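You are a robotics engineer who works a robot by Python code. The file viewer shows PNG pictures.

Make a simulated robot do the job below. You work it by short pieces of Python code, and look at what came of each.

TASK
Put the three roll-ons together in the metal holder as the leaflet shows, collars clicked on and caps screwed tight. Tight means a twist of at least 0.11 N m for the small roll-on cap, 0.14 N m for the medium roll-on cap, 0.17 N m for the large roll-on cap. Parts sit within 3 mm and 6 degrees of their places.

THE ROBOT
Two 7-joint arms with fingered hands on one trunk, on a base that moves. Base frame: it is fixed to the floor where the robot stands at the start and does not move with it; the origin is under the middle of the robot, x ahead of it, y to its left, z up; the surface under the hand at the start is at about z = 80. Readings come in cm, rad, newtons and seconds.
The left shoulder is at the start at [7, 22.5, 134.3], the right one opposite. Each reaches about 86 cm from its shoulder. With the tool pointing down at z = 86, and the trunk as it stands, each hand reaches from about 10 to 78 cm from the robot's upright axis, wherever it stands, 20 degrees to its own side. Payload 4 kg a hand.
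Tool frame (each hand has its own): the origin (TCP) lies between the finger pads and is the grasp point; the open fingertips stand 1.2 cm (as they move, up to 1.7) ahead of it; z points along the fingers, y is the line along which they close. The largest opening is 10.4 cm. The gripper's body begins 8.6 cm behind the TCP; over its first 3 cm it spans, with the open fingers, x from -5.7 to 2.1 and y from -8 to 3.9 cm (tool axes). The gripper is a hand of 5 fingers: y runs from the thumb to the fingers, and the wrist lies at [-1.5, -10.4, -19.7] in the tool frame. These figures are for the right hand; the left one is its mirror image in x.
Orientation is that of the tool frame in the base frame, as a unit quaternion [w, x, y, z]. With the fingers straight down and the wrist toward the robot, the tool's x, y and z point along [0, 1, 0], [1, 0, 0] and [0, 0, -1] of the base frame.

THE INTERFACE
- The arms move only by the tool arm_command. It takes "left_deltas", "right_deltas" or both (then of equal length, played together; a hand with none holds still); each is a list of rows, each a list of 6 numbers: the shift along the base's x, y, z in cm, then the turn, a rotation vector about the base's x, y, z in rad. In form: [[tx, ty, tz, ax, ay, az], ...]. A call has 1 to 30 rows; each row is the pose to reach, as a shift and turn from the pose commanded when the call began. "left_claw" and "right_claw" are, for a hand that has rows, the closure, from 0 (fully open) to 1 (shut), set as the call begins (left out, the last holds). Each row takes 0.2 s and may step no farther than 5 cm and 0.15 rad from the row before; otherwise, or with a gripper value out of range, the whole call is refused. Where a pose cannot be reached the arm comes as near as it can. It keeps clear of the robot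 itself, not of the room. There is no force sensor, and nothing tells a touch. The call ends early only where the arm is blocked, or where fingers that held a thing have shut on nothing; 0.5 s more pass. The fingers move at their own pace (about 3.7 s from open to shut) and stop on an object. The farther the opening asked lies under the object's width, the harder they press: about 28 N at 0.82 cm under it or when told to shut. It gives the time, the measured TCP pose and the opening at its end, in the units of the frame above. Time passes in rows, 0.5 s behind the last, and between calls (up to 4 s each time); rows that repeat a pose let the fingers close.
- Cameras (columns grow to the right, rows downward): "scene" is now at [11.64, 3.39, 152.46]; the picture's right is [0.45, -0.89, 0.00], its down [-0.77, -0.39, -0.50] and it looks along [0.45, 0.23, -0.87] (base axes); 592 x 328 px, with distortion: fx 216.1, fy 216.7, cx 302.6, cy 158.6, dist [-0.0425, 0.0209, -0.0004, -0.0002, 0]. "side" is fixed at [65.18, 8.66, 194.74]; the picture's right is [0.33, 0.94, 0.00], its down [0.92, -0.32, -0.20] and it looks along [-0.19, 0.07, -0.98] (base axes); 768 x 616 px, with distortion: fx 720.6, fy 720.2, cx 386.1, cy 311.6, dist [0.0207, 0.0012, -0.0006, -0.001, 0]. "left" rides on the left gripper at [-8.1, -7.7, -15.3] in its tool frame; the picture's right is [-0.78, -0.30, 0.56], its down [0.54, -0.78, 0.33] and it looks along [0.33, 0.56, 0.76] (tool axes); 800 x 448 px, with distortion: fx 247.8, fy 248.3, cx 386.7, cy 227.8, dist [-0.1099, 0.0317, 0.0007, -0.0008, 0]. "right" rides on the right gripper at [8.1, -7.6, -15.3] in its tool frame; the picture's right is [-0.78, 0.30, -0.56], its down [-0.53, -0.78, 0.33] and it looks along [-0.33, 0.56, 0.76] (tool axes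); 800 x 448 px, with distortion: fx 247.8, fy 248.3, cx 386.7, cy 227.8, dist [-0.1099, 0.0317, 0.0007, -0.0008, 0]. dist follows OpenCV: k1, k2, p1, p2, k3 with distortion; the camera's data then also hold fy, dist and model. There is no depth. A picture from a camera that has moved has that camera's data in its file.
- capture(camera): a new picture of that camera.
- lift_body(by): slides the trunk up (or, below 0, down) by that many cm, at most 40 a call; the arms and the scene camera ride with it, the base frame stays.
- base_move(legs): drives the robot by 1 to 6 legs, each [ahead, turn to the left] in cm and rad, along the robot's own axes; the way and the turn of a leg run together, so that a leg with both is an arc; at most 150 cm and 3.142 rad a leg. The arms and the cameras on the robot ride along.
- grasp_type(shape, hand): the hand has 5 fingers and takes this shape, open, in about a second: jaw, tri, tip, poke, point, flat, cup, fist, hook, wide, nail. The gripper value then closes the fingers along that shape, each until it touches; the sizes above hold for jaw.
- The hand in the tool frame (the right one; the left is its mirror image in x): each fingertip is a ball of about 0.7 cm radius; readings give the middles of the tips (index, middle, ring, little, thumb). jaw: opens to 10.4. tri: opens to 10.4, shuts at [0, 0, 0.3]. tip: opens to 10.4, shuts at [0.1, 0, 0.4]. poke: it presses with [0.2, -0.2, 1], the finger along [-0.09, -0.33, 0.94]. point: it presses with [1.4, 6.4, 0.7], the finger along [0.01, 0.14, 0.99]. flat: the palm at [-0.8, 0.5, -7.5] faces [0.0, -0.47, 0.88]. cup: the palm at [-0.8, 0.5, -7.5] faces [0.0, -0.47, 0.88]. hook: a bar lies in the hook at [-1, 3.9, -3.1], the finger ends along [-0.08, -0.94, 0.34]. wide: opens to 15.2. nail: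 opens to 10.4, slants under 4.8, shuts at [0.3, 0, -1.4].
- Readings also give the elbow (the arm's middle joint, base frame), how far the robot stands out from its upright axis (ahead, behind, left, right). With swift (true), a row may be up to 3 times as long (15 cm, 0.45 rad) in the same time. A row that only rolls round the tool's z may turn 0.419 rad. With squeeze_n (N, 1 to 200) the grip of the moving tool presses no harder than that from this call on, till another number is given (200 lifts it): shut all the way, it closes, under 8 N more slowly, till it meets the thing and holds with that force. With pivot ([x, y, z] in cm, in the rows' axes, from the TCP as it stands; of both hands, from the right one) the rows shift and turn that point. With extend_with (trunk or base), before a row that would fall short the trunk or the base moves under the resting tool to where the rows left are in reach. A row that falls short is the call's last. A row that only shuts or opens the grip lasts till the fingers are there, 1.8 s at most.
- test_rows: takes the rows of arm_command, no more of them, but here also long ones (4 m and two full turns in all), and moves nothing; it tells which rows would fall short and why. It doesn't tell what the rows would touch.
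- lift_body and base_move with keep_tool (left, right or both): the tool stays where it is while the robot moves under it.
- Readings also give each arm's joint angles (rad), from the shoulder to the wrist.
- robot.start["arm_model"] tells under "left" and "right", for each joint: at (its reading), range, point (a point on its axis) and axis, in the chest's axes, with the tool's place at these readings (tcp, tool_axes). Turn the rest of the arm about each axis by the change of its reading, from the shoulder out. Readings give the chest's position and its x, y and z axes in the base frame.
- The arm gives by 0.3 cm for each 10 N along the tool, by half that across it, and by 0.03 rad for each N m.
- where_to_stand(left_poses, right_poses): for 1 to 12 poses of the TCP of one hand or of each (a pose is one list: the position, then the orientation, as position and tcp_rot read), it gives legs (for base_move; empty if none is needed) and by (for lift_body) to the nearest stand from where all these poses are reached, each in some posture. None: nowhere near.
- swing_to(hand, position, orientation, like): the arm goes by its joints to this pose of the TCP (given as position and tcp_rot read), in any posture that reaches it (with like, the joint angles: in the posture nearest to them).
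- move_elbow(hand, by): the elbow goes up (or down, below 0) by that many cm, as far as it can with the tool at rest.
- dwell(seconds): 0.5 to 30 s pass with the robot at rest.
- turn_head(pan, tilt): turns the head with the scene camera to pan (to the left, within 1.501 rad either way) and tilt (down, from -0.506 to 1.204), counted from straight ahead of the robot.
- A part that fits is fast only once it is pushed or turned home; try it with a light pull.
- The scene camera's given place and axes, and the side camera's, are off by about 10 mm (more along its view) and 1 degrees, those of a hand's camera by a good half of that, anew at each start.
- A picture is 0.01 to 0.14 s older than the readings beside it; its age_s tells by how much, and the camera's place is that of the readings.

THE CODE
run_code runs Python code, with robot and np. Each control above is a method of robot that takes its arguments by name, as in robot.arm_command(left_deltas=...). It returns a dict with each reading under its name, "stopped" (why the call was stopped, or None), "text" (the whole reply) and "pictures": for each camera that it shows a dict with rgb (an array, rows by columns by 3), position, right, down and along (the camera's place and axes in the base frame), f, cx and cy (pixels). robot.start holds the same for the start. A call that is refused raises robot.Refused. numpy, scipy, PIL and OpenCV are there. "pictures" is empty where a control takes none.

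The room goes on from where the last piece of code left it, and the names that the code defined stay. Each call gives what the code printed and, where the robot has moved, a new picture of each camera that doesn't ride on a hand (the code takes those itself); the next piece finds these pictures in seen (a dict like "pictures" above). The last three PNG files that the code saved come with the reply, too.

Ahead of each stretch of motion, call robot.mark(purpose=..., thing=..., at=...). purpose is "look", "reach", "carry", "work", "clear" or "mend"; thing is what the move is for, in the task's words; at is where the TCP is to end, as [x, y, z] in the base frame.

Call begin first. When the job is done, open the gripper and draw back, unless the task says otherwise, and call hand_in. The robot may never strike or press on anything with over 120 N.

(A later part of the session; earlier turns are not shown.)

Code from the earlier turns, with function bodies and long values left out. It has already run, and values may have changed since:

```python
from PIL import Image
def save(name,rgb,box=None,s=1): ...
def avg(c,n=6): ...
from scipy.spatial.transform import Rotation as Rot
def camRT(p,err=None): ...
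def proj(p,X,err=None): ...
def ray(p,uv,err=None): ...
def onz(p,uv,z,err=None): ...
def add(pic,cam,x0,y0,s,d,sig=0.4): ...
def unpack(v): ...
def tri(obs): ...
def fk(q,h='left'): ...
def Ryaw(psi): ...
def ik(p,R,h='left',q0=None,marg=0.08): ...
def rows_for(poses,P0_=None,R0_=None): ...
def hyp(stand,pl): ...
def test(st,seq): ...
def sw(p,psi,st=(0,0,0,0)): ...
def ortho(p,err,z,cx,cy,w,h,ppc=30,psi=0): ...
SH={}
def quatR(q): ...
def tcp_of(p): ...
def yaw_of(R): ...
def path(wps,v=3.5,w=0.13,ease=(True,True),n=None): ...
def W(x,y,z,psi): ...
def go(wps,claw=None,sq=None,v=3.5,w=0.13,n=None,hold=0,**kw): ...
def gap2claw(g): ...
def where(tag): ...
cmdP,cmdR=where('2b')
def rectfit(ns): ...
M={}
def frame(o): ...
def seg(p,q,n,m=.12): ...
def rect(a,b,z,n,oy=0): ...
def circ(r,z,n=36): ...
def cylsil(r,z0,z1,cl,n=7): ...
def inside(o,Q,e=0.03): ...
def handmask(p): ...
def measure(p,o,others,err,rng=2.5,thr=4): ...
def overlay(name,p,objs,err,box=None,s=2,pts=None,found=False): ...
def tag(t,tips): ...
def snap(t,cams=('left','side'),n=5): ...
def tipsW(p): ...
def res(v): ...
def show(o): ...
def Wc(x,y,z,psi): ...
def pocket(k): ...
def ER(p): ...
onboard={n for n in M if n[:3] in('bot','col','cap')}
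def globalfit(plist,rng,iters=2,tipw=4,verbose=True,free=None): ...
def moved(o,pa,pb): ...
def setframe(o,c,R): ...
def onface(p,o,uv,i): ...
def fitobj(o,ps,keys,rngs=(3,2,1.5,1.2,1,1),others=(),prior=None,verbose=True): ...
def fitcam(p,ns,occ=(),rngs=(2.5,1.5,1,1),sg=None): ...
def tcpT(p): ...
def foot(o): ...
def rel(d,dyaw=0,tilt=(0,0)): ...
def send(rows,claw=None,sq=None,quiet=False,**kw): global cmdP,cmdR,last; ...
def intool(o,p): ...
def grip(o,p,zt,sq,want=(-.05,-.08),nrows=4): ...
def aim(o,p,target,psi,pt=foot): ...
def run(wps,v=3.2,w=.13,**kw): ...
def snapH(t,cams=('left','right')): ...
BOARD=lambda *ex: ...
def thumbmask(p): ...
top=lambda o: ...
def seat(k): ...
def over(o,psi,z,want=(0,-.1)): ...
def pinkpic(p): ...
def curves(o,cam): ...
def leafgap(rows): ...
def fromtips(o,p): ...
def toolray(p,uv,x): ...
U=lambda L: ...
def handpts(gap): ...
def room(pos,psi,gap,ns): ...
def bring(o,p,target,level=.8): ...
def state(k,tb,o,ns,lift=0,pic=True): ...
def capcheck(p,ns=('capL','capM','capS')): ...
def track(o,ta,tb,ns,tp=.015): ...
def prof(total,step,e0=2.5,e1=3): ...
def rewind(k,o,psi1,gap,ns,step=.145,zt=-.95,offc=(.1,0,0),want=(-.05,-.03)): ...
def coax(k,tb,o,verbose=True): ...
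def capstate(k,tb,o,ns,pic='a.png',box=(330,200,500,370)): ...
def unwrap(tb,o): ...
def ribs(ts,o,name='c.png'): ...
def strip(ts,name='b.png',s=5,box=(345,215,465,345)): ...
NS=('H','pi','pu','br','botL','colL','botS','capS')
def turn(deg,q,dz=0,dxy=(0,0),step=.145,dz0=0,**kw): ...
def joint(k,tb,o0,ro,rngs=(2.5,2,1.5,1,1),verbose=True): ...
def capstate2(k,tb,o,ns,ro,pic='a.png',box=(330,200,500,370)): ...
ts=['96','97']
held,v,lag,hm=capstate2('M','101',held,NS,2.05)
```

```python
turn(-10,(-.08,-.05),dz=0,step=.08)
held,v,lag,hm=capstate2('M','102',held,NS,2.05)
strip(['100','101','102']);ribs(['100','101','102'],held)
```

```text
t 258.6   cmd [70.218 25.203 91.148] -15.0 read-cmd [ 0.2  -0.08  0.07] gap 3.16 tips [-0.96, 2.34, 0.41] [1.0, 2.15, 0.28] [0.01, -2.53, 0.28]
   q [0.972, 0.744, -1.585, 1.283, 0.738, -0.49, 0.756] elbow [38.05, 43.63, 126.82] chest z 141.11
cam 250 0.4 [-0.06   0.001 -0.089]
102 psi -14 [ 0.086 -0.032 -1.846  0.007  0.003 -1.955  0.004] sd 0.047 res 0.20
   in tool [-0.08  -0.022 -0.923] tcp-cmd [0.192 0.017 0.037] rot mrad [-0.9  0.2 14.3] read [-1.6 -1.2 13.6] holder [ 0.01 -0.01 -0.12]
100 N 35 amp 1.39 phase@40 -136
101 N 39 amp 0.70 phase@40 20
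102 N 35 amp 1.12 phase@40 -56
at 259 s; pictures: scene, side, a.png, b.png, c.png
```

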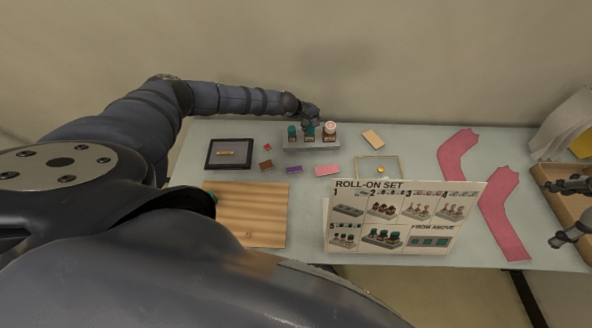

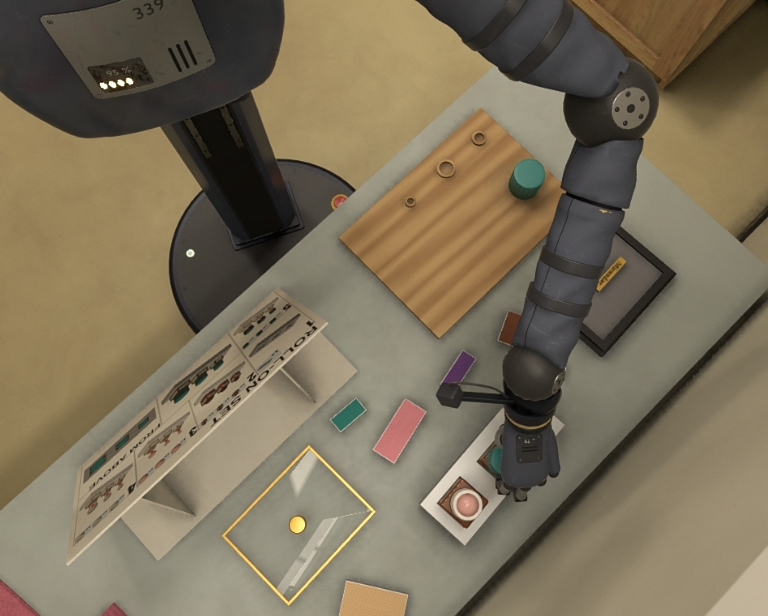

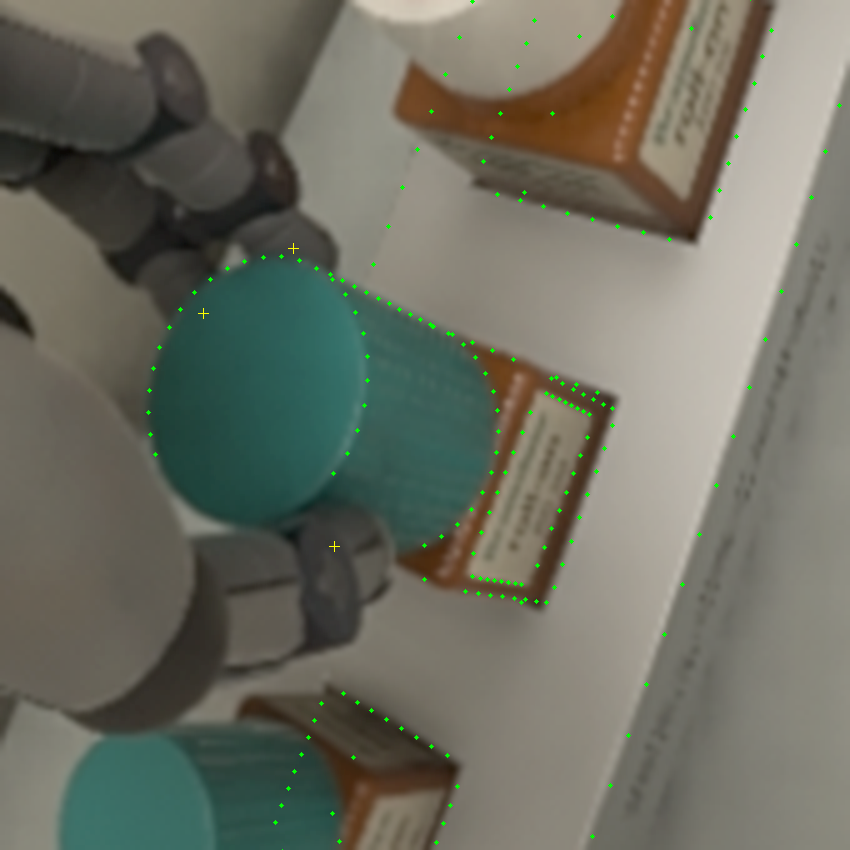

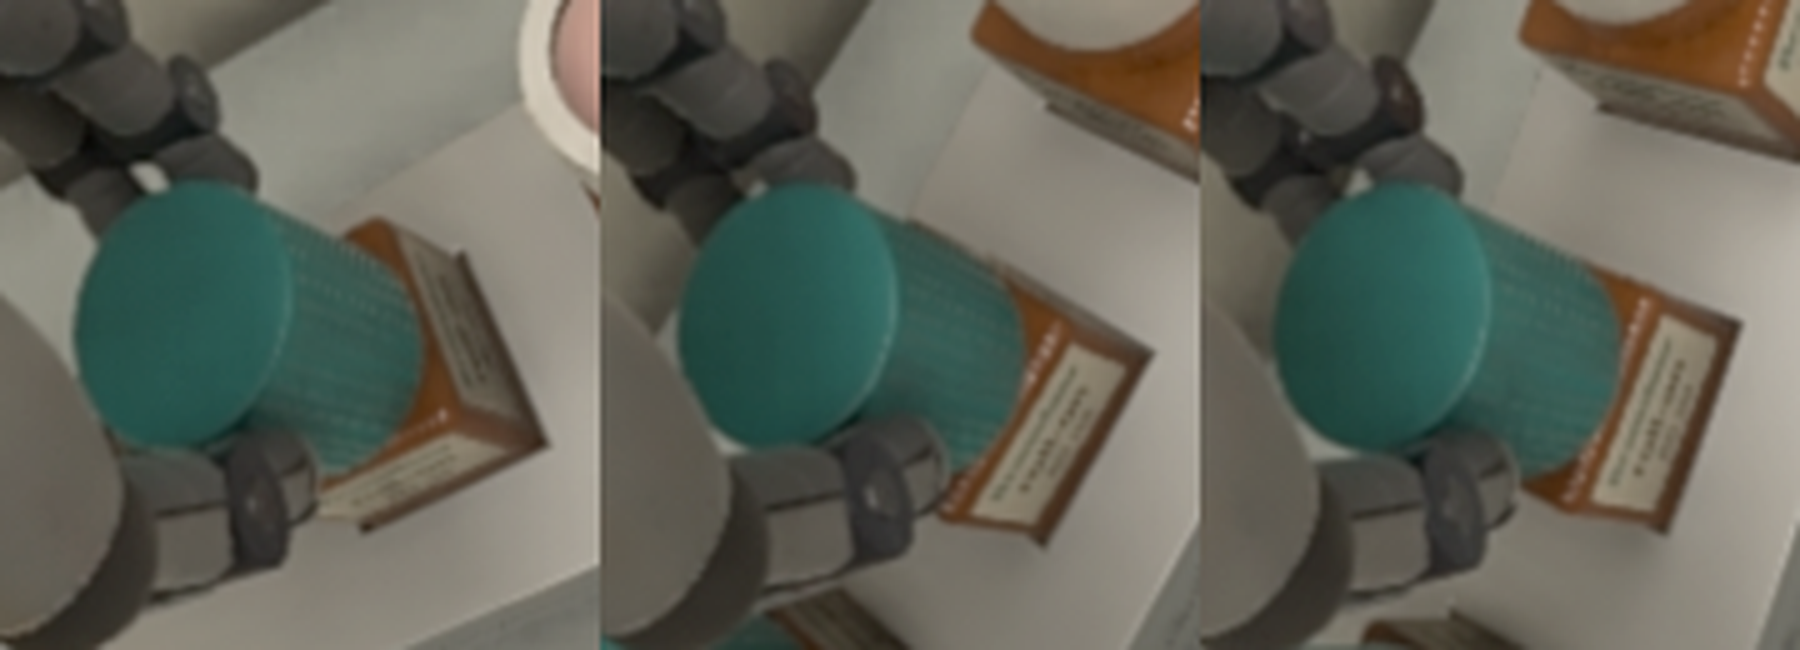

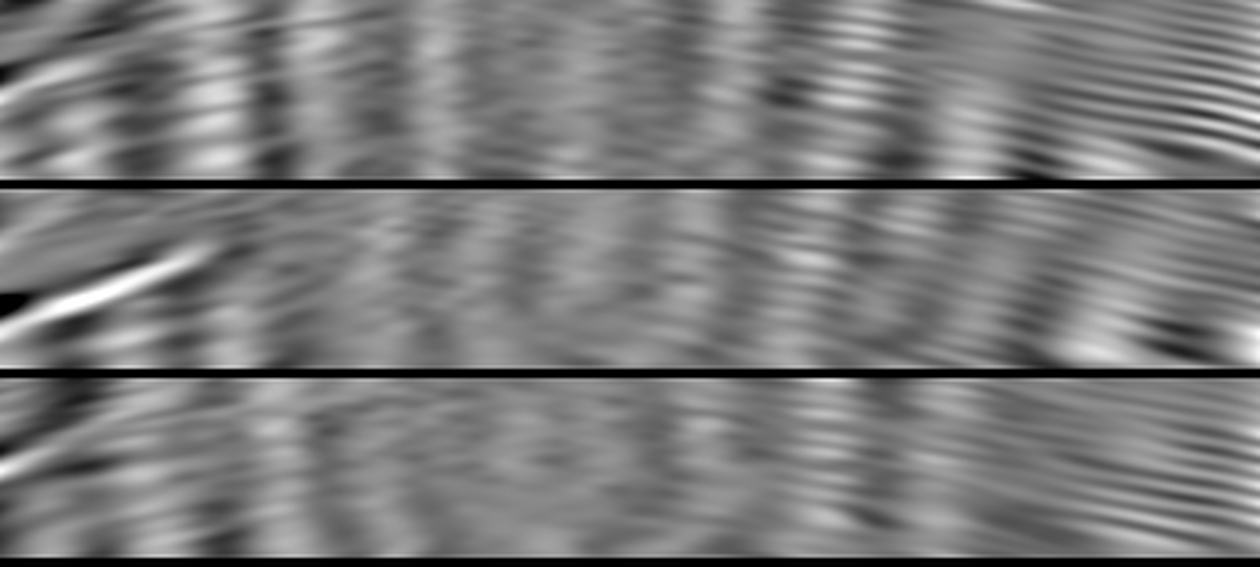

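```python
for g_ in (5.5,6,6.9): print(g_,room(cmdP+[.19,0,0],-15,g_,['colL','balL','capS']))
robot.mark(purpose='clear',thing='medium roll-on cap',at=[float(cmdP[0]),float(cmdP[1]),95.])
gp=max(g_ for g_ in (5.3,5.5,6,6.5,6.9) if room(cmdP+[.19,0,0],-15,g_,['colL','balL','capS'])[1]>.8)
send([[0]*6],claw=gap2claw(gp))
held,v,lag,hm=capstate2('M','103',held,NS,2.05)
strip(['101','102','103']);ribs(['101','102','103'],held)
```

```text
5.5 ('colL', 2.04)
6 ('colL', 1.99)
6.9 ('colL', 1.92)
t 260.2   cmd [70.218 25.203 91.148] -15.0 read-cmd [ 0.22 -0.1   0.06] gap 6.96 tips [-0.82, 4.11, 0.41] [0.88, 4.14, 0.43] [0.0, -4.31, 0.31]
   q [0.977, 0.745, -1.595, 1.279, 0.756, -0.482, 0.735] elbow [38.43, 43.41, 126.66] chest z 141.11
cam 328 0.2 [-0.    -0.031 -0.091]
103 psi -15 [-0.007 -0.013 -1.135  0.004  0.001 -2.001  0.009] sd 0.044 res 0.20
   in tool [-0.071 -0.11  -0.946] tcp-cmd [ 0.175  0.012 -0.029] rot mrad [-0.9  0.6 -0.7] read [ 1.2 -1.6  0.8] holder [ 0.01 -0.   -0.14]
101 N 40 amp 0.74 phase@40 14
102 N 36 amp 1.07 phase@40 -60
103 N 35 amp 1.15 phase@40 -106
at 260 s; pictures: scene, side, a.png, b.png, c.png
```

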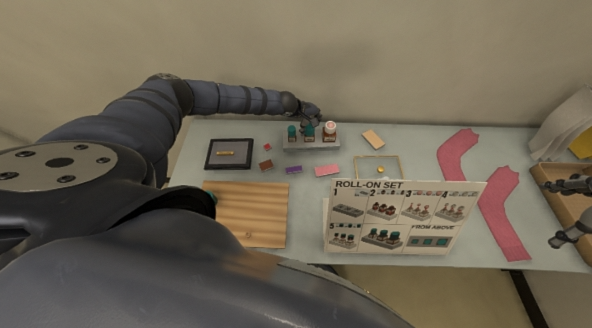

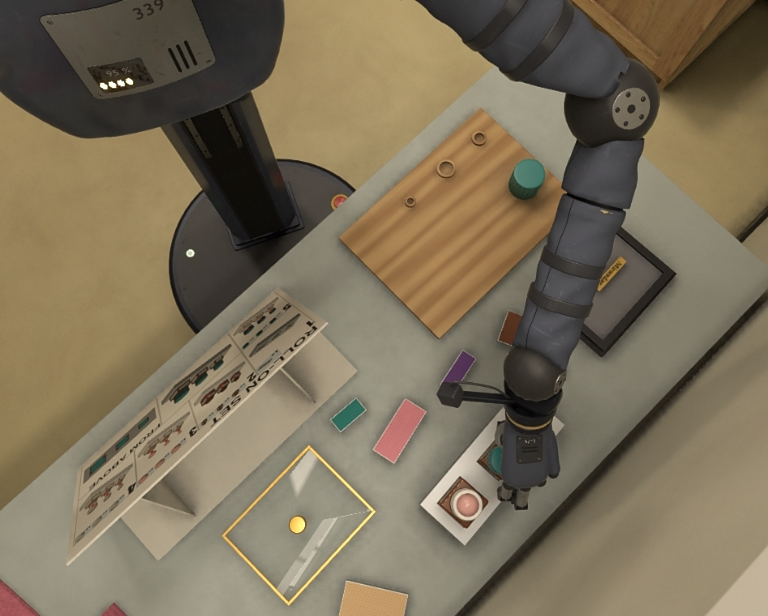

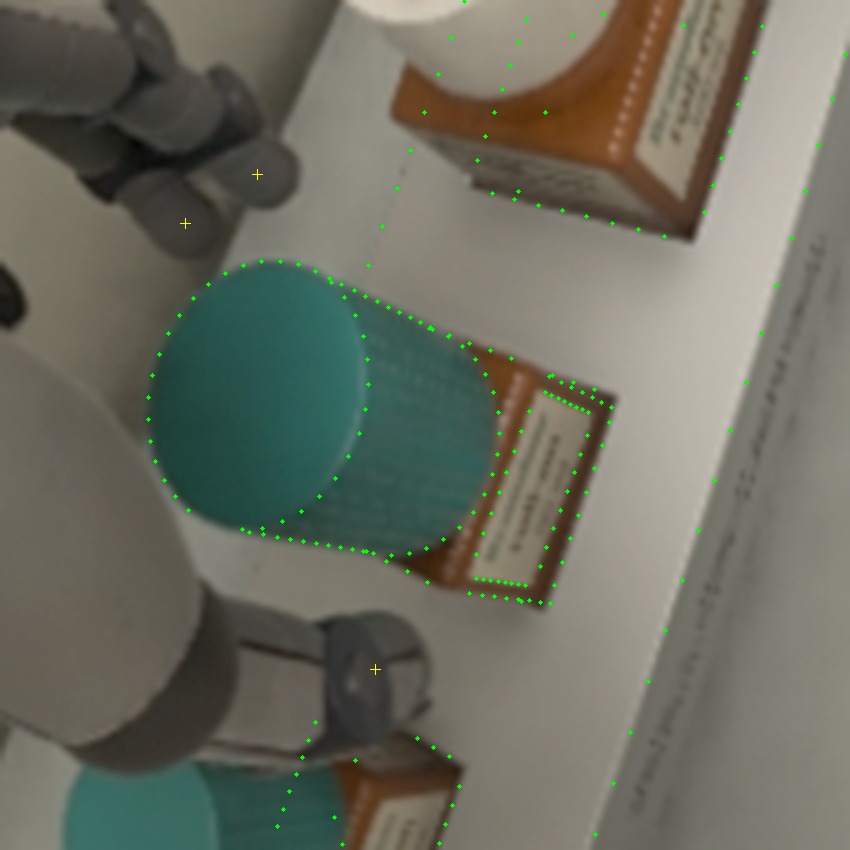

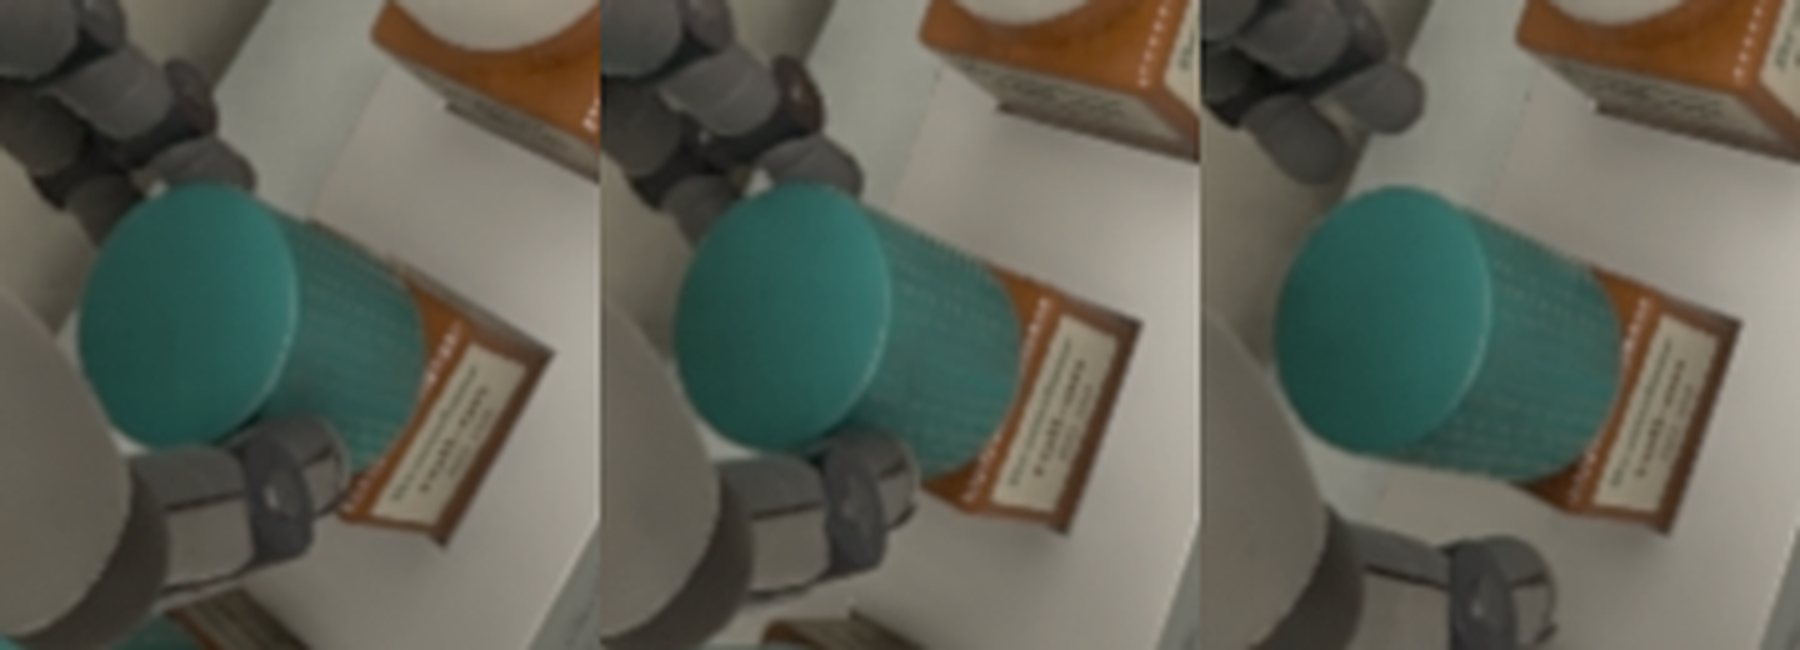

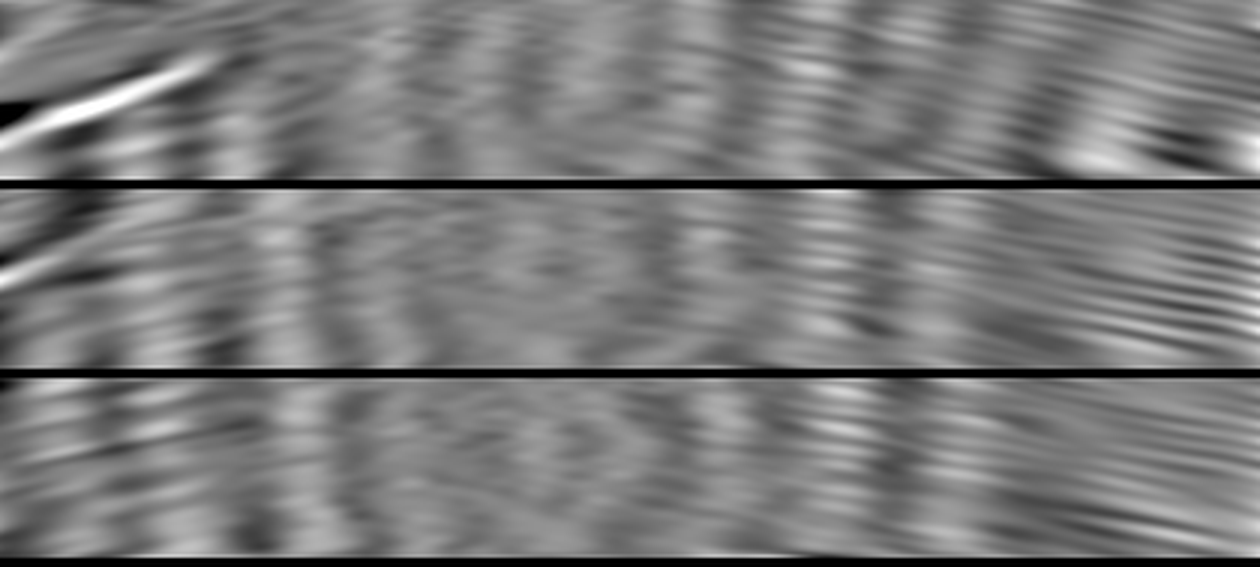

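```python
M['capM']=dict(held);M['botM']=joint('M','103',held,2.05)[1][0];M['botM']['z']=89.61
o=M['capL'];off=np.array([.12,.08,.05]);g=over(o,25,top(o)[2]-.85)
robot.mark(purpose='reach',thing='large roll-on cap',at=[float(v) for v in g])
wps=[rel([0,0,2.7]),W(cmdP[0]-5,cmdP[1]+2.5,95.5,-8),W(g[0]+3,g[1]-1.4,91.8,22),W(g[0],g[1],88.4,25),W(*g,25)]
rows=path(wps,3.4,.13);print(len(rows),leafgap(rows))
mm=min((room(cmdP+r[:3],yaw_of(Rot.from_rotvec(r[3:]).as_matrix()@cmdR),6.9,['capS','capM','capL','colL']) for r in rows),key=lambda v:v[1]);print(mm)
assert leafgap(rows)>3 and mm[1]>.6
run(wps,3.4)
snap('104');p=SH['104']['left'];fitcam(p,BOARD('capL'))
o=fitobj(M['capL'],[p],['x','y','z'],prior=dict(x=.3,y=.3,z=.08));print(intool(o,p))
overlay('a.png',p,[o],ER(p),(300,170,530,400),4,tipsW(p));
```

```text
103 psi -15 [-0.007 -0.013 -1.128  0.004  0.001 -2.001  0.008] sd 0.044 res 0.20
19 13.751601603430064
('capL', 0.96)
t 264.6   cmd [29.241 46.321 85.305] 25.0 read-cmd [0.41 0.07 0.06] gap 6.97 tips [-0.82, 4.11, 0.41] [0.88, 4.14, 0.43] [0.0, -4.31, 0.31]
   q [0.164, 1.405, -1.682, 1.843, -0.71, -0.88, 2.599] elbow [17.88, 54.6, 134.11] chest z 141.1
cam 57 0.3 [-0.006 -0.045 -0.021]
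fit [(44, 0.2)] {'x': (29.341, 0.021), 'y': (46.4, 0.032), 'z': (86.2, 0.053)}
[ 0.034 -0.117 -0.813]
at 265 s; pictures: scene, side, a.png
```

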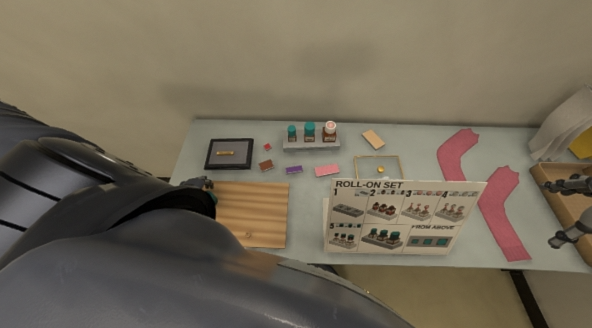

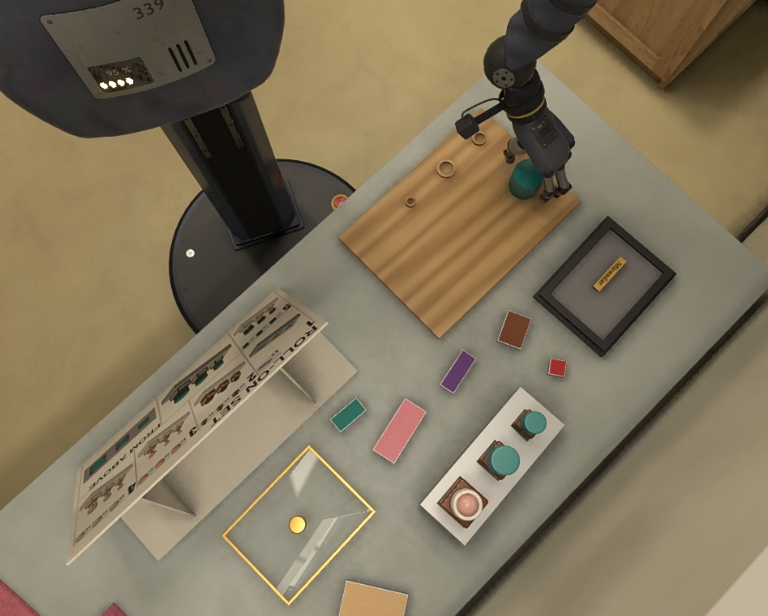

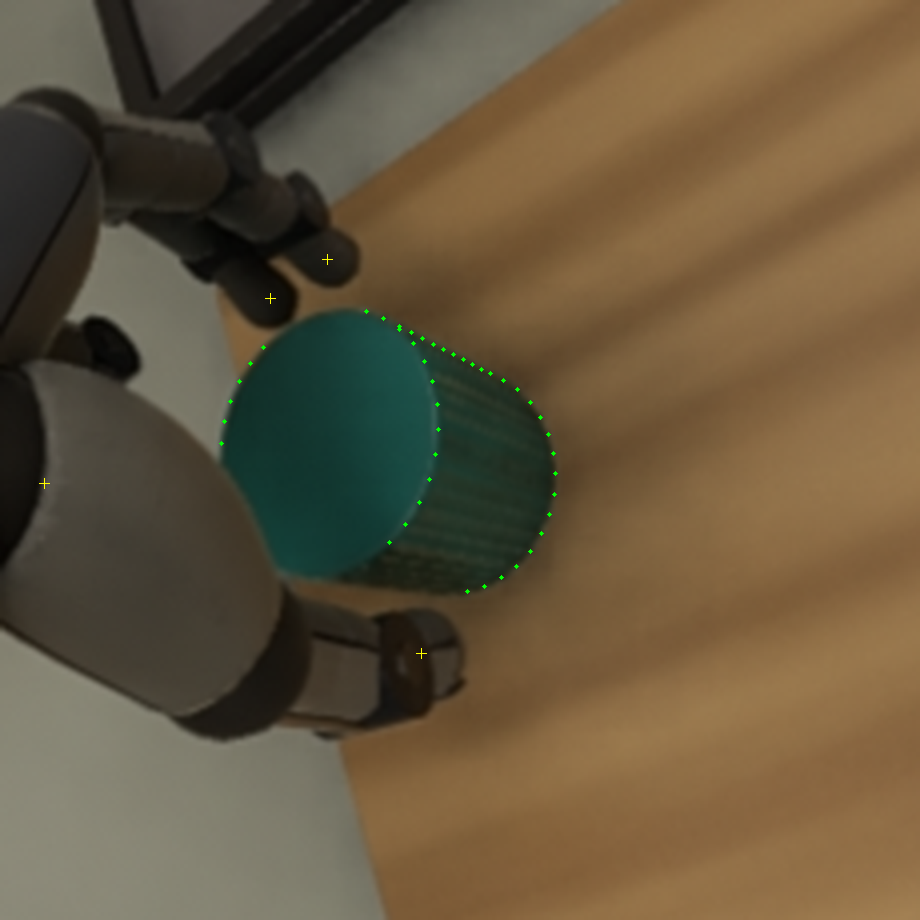

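```python
M['capL']=o
grip(o,p,-.88,18,want=(-.02,-.1))
snap('105');p=SH['105']['left'];fitcam(p,BOARD('capL'))
held=fitobj(o,[p],['x','y','z','tx','ty'],rngs=(2,1.5,1,1,1),prior=dict(x=.2,y=.2,z=.05,tx=.015,ty=.015));print(intool(held,p))
overlay('a.png',p,[held],ER(p),(300,170,530,400),4,tipsW(p));
onboard.discard('capL')
axL=np.r_[(np.array([M['botL']['x'],M['botL']['y']])+pocket('L')[:2])/2,0];print(axL,pocket('L'))
def carryL(psi):
    g=aim(held,p,np.r_[axL[:2],93.1],psi)-[.08,0,0]
    return g,[rel([0,0,2.5]),W(cmdP[0]+9,cmdP[1]-6,95,30),W(g[0]-5,g[1]+2,g[2]+1.2,psi-8),W(g[0],g[1],g[2]+.6,psi),W(*g,psi)]
for psi in (85,80,75):
    g,wps=carryL(psi)
    rows=path(wps,3.4,.13);print(psi,g,len(rows),leafgap(rows),robot.test_rows(left_deltas=rows)['text'][:160])
for e in (-70,-75,-80):
    ps=wps+[W(*aim(held,p,np.r_[axL[:2],88.0],a),a) for a in np.linspace(80,e,8)]
    print(e,robot.test_rows(left_deltas=rows_for(ps))['text'][:200])
print(min((room(aim(held,p,np.r_[axL[:2],87.9],a),a,6.3,['capM'])+(a,) for a in range(80,-81,-5)),key=lambda v:v[1]))
# the carried cap against the two finished roll-ons
for r in rows:
    P=cmdP+r[:3];print(np.round([np.linalg.norm(P[:2]-top(M['capM'])[:2])-4.6,P[2]-4.35-top(M['capM'])[2]],1),end=' ')
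```

```text
t 266.8   cmd [29.204 46.363 85.238] 25.0 read-cmd [0.23 0.01 0.06] gap 4.1 tips [-0.9, 2.53, 0.41] [0.92, 2.72, 0.36] [0.02, -3.23, 0.33]
cam 46 0.3 [-0.043  0.003 -0.026]
fit [(36, 0.1)] {'x': (29.308, 0.032), 'y': (46.329, 0.03), 'z': (86.217, 0.043), 'tx': (-0.001, 0.005), 'ty': (0.002, 0.008)}
[ 0.078 -0.076 -0.786]
[74.257 17.999  0.   ] [74.257 18.024 83.749]
85 [74.215 18.04  97.579] 20 12.217754892462843 every row is in reach
left fingertips at the last pose, as now bent (base frame): [[75.5, 20.5, 97.2], [73.8, 20.8, 97.2], [71.9, 17.6, 103.8], [70.8, 17.6, 104
80 [74.223 18.032 97.579] 20 12.159787386060684 every row is in reach
left fingertips at the last pose, as now bent (base frame): [[75.8, 20.4, 97.2], [74.0, 20.8, 97.2], [71.8, 17.8, 103.8], [70.8, 18.0, 104
75 [74.23  18.023 97.579] 20 11.986875598437372 every row is in reach
left fingertips at the last pose, as now bent (base frame): [[76.0, 20.3, 97.2], [74.3, 20.9, 97.2], [71.8, 18.0, 103.8], [70.8, 18.3, 104
-70 every row is in reach
left fingertips at the last pose, as now bent (base frame): [[74.4, 15.1, 92.1], [76.1, 15.6, 92.1], [76.5, 19.3, 98.7], [77.5, 19.7, 99.3], [73.3, 20.8, 92.2]]
-75 every row is in reach
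left fingertips at the last pose, as now bent (base frame): [[74.2, 15.1, 92.1], [75.9, 15.5, 92.1], [76.6, 19.2, 98.7], [77.7, 19.4, 99.3], [73.5, 20.9, 92.2]]
-80 every row is in reach
left fingertips at the last pose, as now bent (base frame): [[73.9, 15.1, 92.1], [75.7, 15.3, 92.1], [76.7, 19.0, 98.7], [77.8, 19.1, 99.3], [73.8, 21.0, 92.2]]
('capM', 1.35, -60)
[ 41.6 -10.1] [41.5 -7.8] [39.4 -5.3] [36.5 -3.5] [33.5 -2.2] [30.2 -1.3] [27.  -0.6] [23.7 -0. ] [20.5  0.5] [17.3  0.9] [14.1  1.3] [11.   1.6] [7.9 1.9] [5.  2.1] [2.4 2.2] [0.7 2.3] [0.7 2.4] [2.1 2.2] [3.4 2. ] [3.6 1.2]
at 267 s; pictures: scene, side, a.png
```

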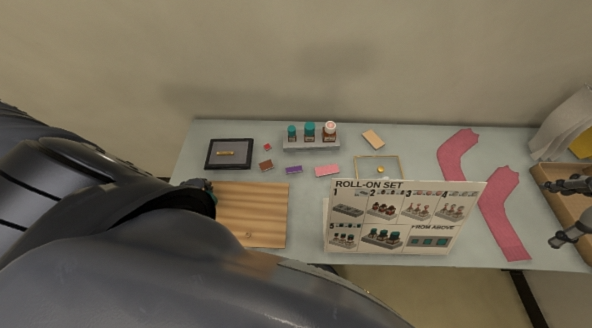

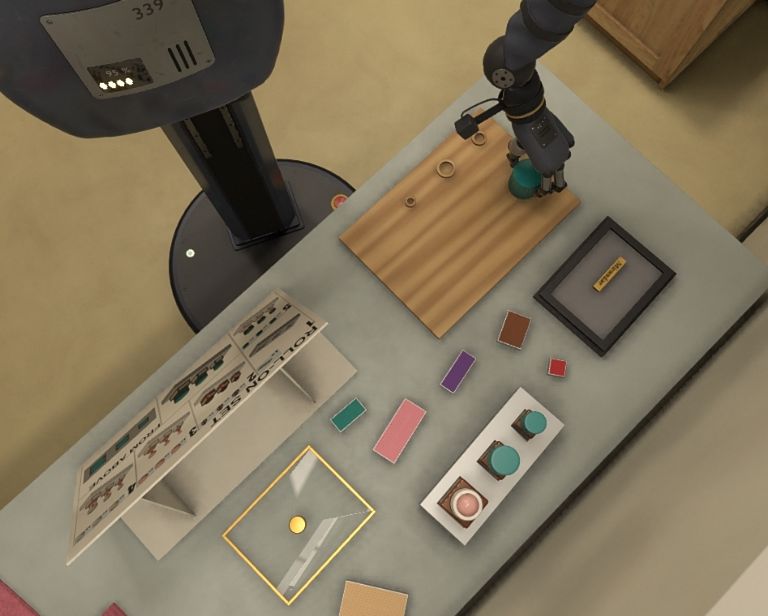

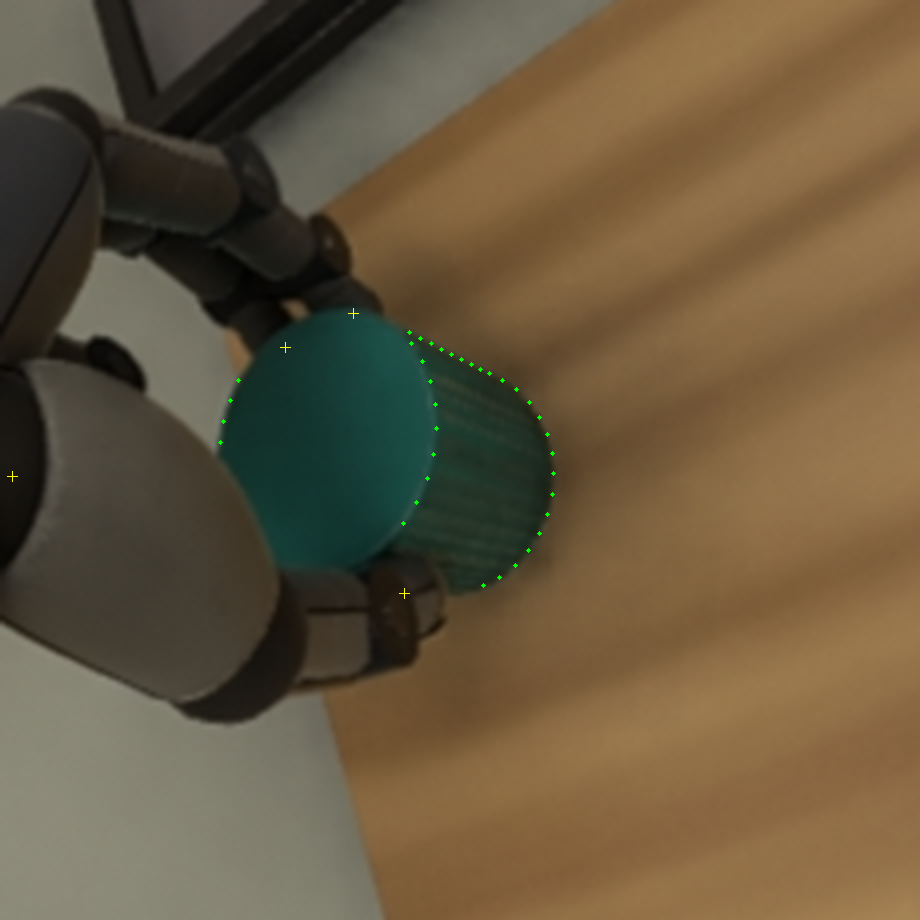

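```python
g,wps=carryL(80)
robot.mark(purpose='carry',thing='large roll-on cap',at=[float(g[0]),float(g[1]),92.9])
run(wps,3.4)
NS=('H','pi','pu','br','botM','capM','botS','capS')
p=snapH('106');thumbmask(p)
held=track(held,'105','106',NS)
b=fitobj(M['botL'],[p],['x','y','yaw'],rngs=(2.5,2,1.5,1,1),others=[M['H'],held,M['colL']],prior=dict(x=.15,y=.15))
c=fitobj(M['colL'],[p],['x','y'],rngs=(2.5,2,1.5,1,1),others=[M['H'],held],prior=dict(x=.15,y=.15))
print('foot',foot(held),'axis',axL)
overlay('a.png',p,[M['H'],b,c,held],ER(p),(330,200,530,400),4,tipsW(p));
pr=SH['106']['right'];overlay('b.png',pr,[b,c,held],ER(pr),(0,0,160,110),6);
```

```text
t 271.2   cmd [74.223 18.032 97.579] 80.0 read-cmd [0.12 0.06 0.01] gap 4.01 tips [-0.9, 2.63, 0.41] [0.92, 2.72, 0.36] [-0.17, -3.07, 0.25]
   q [1.004, 0.094, -1.161, 0.757, 0.356, -1.667, 2.032] elbow [45.38, 23.99, 123.93] chest z 141.12
cam 132 0.3 [-0.04   0.056 -0.004]
fit [(38, 0.1)] {'x': (74.232, 0.033), 'y': (18.103, 0.058), 'z': (98.146, 0.058), 'tx': (-0.005, 0.011), 'ty': (0.001, 0.007)}
tcp [74.26  18.167 97.339] off cmd [ 0.037  0.135 -0.24 ] in tool [ 0.015 -0.066 -0.808]
fit [(51, 0.1)] {'x': (74.287, 0.019), 'y': (17.976, 0.016), 'yaw': (29.219, 0.551)}
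fit [(34, 0.2)] {'x': (74.25, 0.018), 'y': (17.947, 0.017)}
foot [74.226 18.078 92.901] axis [74.257 17.999  0.   ]
at 271 s; pictures: scene, side, a.png, b.png
```

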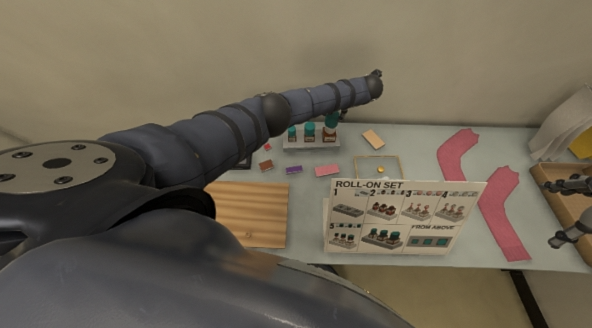

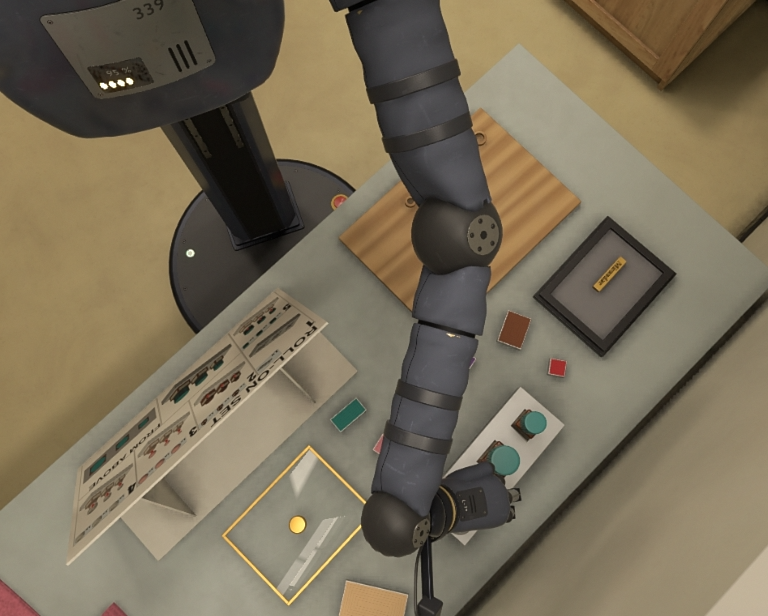

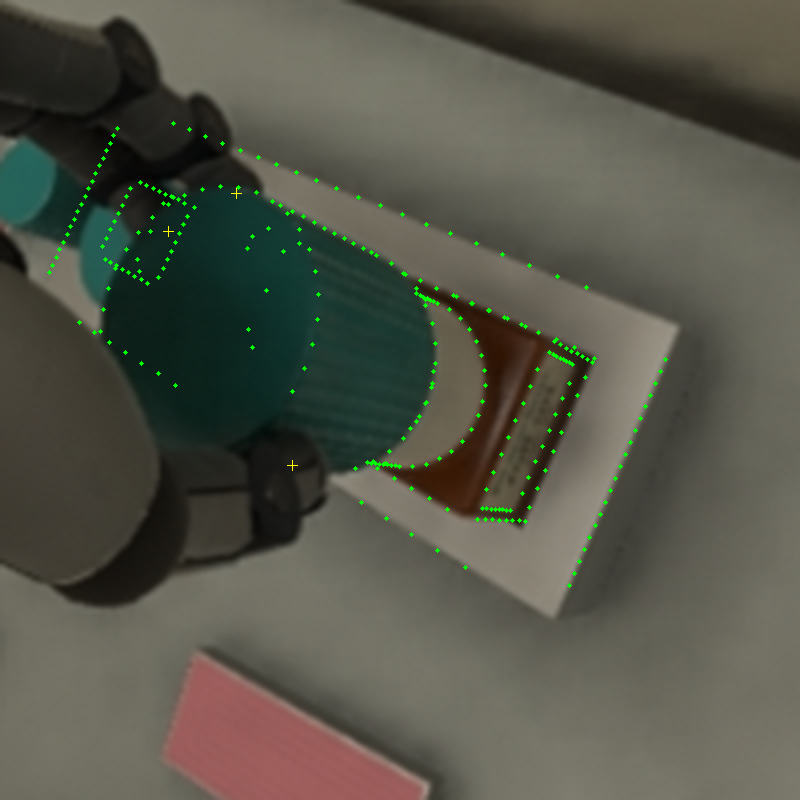

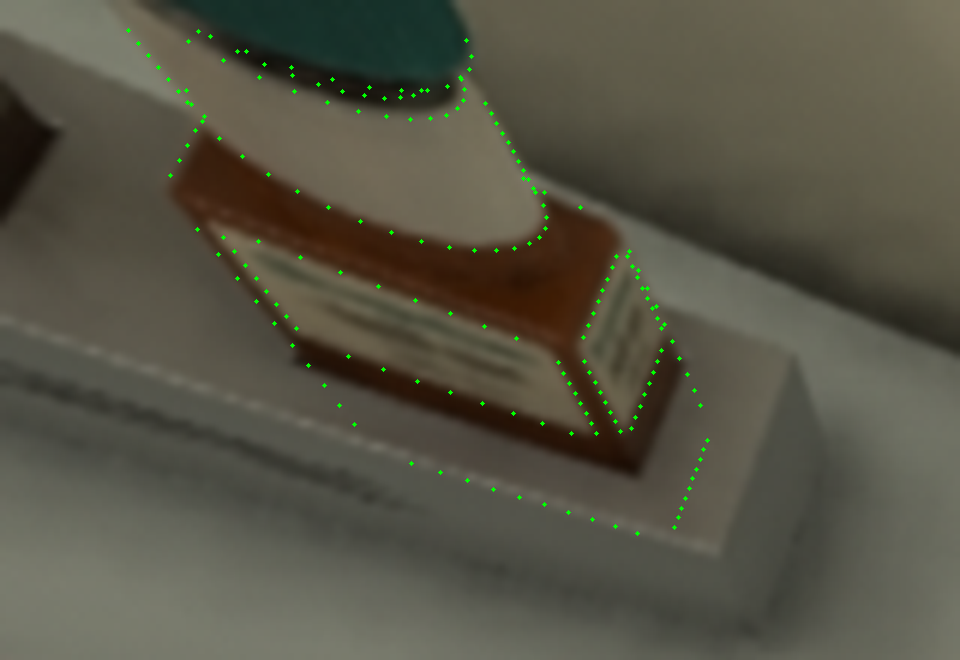

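```python
tgt=np.array([74.26,17.97])
d,tl=bring(held,p,np.r_[tgt,89.5],level=.3);print(d,tl)
run([rel([d[0],d[1],-.6],0,tl),rel(d,0,tl)],v=.9)
p=snapH('107');thumbmask(p)
held=track(held,'106','107',NS)
b=fitobj(M['botL'],[p],['x','y','yaw'],rngs=(2.5,2,1.5,1,1),others=[M['H'],held,M['colL']],prior=dict(x=.15,y=.15))
print('foot',foot(held),'axis',axL)
overlay('a.png',p,[M['H'],b,held],ER(p),(330,200,530,400),4,tipsW(p));
pr=SH['107']['right'];overlay('b.png',pr,[M['H'],b,held],ER(pr),(0,0,160,110),6);
```

```text
[ 0.032 -0.114 -3.401] (np.float64(0.0014125233660238414), np.float64(-0.0003561065740963854))
t 272.9   cmd [74.255 17.918 94.179] 80.0 read-cmd [ 0.28  0.02 -0.08] gap 4.01 tips [-0.9, 2.63, 0.41] [0.92, 2.72, 0.36] [-0.17, -3.07, 0.25]
   q [0.988, 0.019, -1.166, 0.579, 0.333, -1.545, 2.028] elbow [45.14, 21.37, 123.98] chest z 141.12
cam 108 0.2 [0.038 0.033 0.021]
fit [(40, 0.15)] {'x': (74.367, 0.03), 'y': (17.908, 0.054), 'z': (94.913, 0.062), 'tx': (-0.008, 0.01), 'ty': (0.007, 0.007)}
tcp [74.379 17.99  94.074] off cmd [ 0.123  0.072 -0.105] in tool [-0.003 -0.08  -0.839]
fit [(47, 0.1)] {'x': (74.243, 0.023), 'y': (17.954, 0.016), 'yaw': (28.896, 0.665)}
foot [74.332 17.864 89.668] axis [74.257 17.999  0.   ]
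at 273 s; pictures: scene, side, a.png, b.png
```

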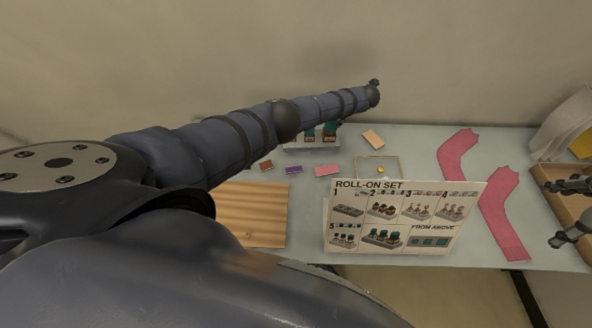

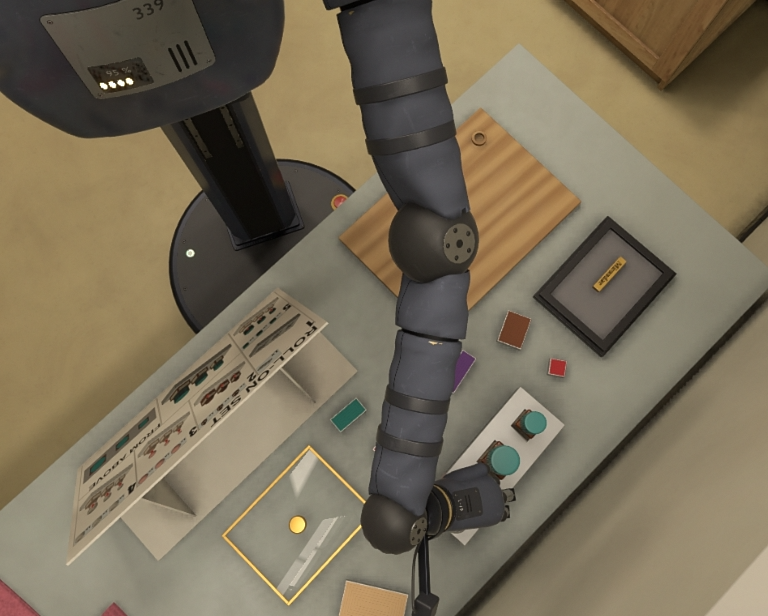

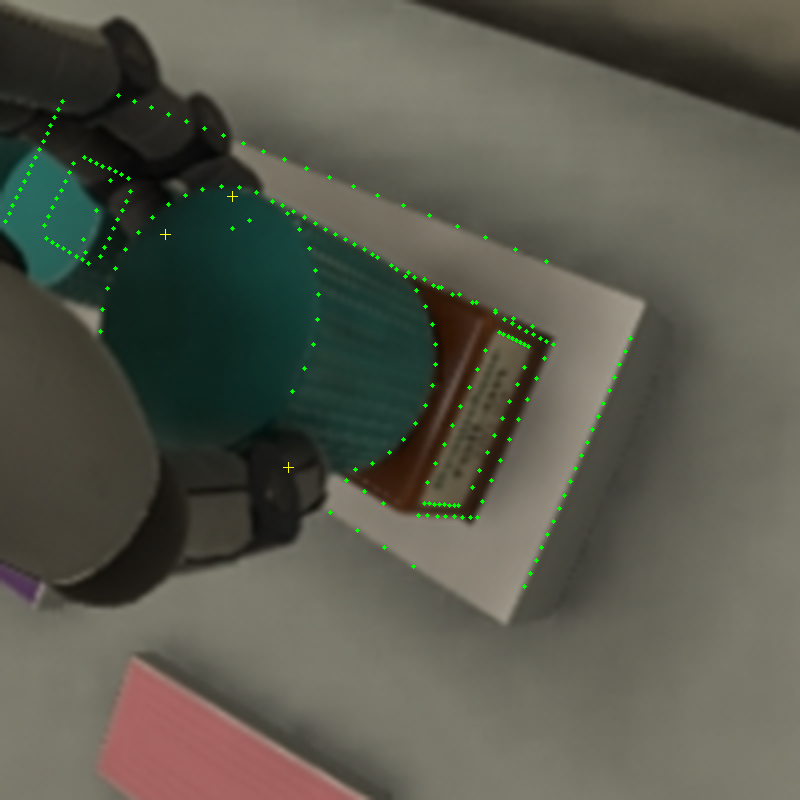

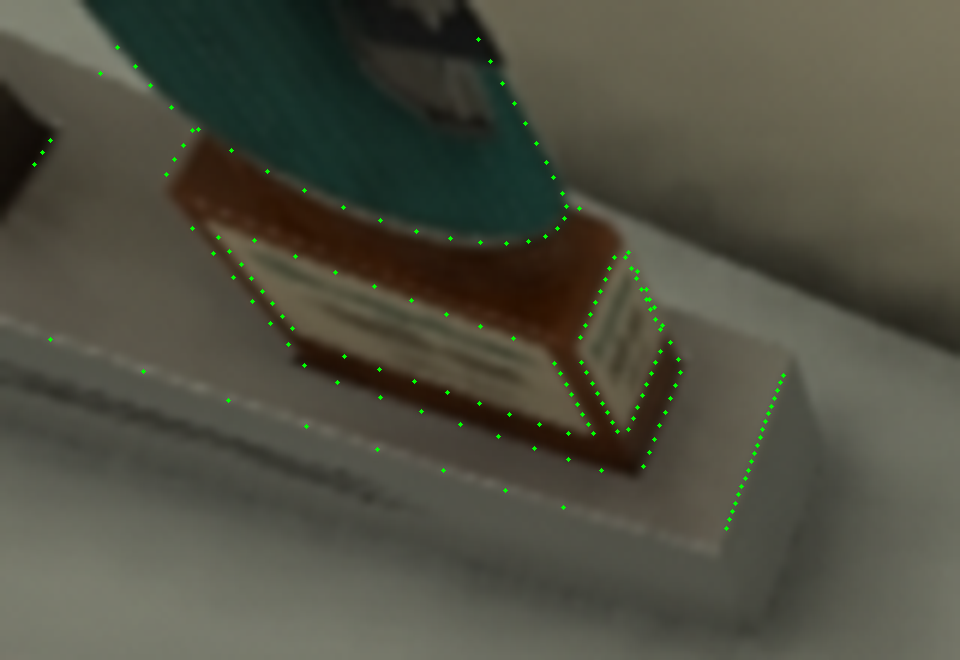

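```python
h2=fitobj(held,[p,pr],['x','y','z','tx','ty'],rngs=(2,1.5,1,1,1),others=[M['H']],prior=dict(x=.2,y=.2,z=.08,tx=.01,ty=.01));print(foot(h2))
d=np.r_[tgt,88.42]-foot(h2);d[:2]=np.clip(d[:2],-.1,.08);print(d)
run([rel(d)],v=.5)
held=dict(h2,z=88.5+h2['h'],x=tgt[0],y=tgt[1])
held,v,lag,hm=capstate2('L','108',held,NS,2.57,box=(330,200,510,380))
pr=SH['108']['right'];overlay('b.png',pr,[M['H'],M['botL'],held],ER(pr),(0,0,160,110),6);
```

```text
fit [(41, 0.1), (19, 0.3)] {'x': (74.392, 0.023), 'y': (17.868, 0.037), 'z': (94.974, 0.041), 'tx': (-0.007, 0.008), 'ty': (0.008, 0.006)}
[74.347 17.834 89.729]
[-0.087  0.08  -1.309]
t 274.2   cmd [74.168 17.998 92.87 ] 80.0 read-cmd [ 0.21  0.04 -0.01] gap 3.95 tips [-0.9, 2.63, 0.41] [0.92, 2.72, 0.36] [0.02, -3.11, 0.29]
   q [0.981, -0.005, -1.168, 0.518, 0.325, -1.499, 2.028] elbow [44.74, 20.69, 123.31] chest z 141.12
cam 92 0.1 [ 0.016  0.015 -0.002]
108 psi 80 [-0.013 -0.043  0.132  0.     0.003 -1.529  0.006] sd 0.061 res 0.20
   in tool [ 0.036 -0.102 -0.81 ] tcp-cmd [0.143 0.078 0.076] rot mrad [ 1.4 -2.3 -1. ] read [ 4.2 -4.2  0.3] holder [ 0.   -0.01  0.01]
at 274 s; pictures: scene, side, a.png, b.png
```

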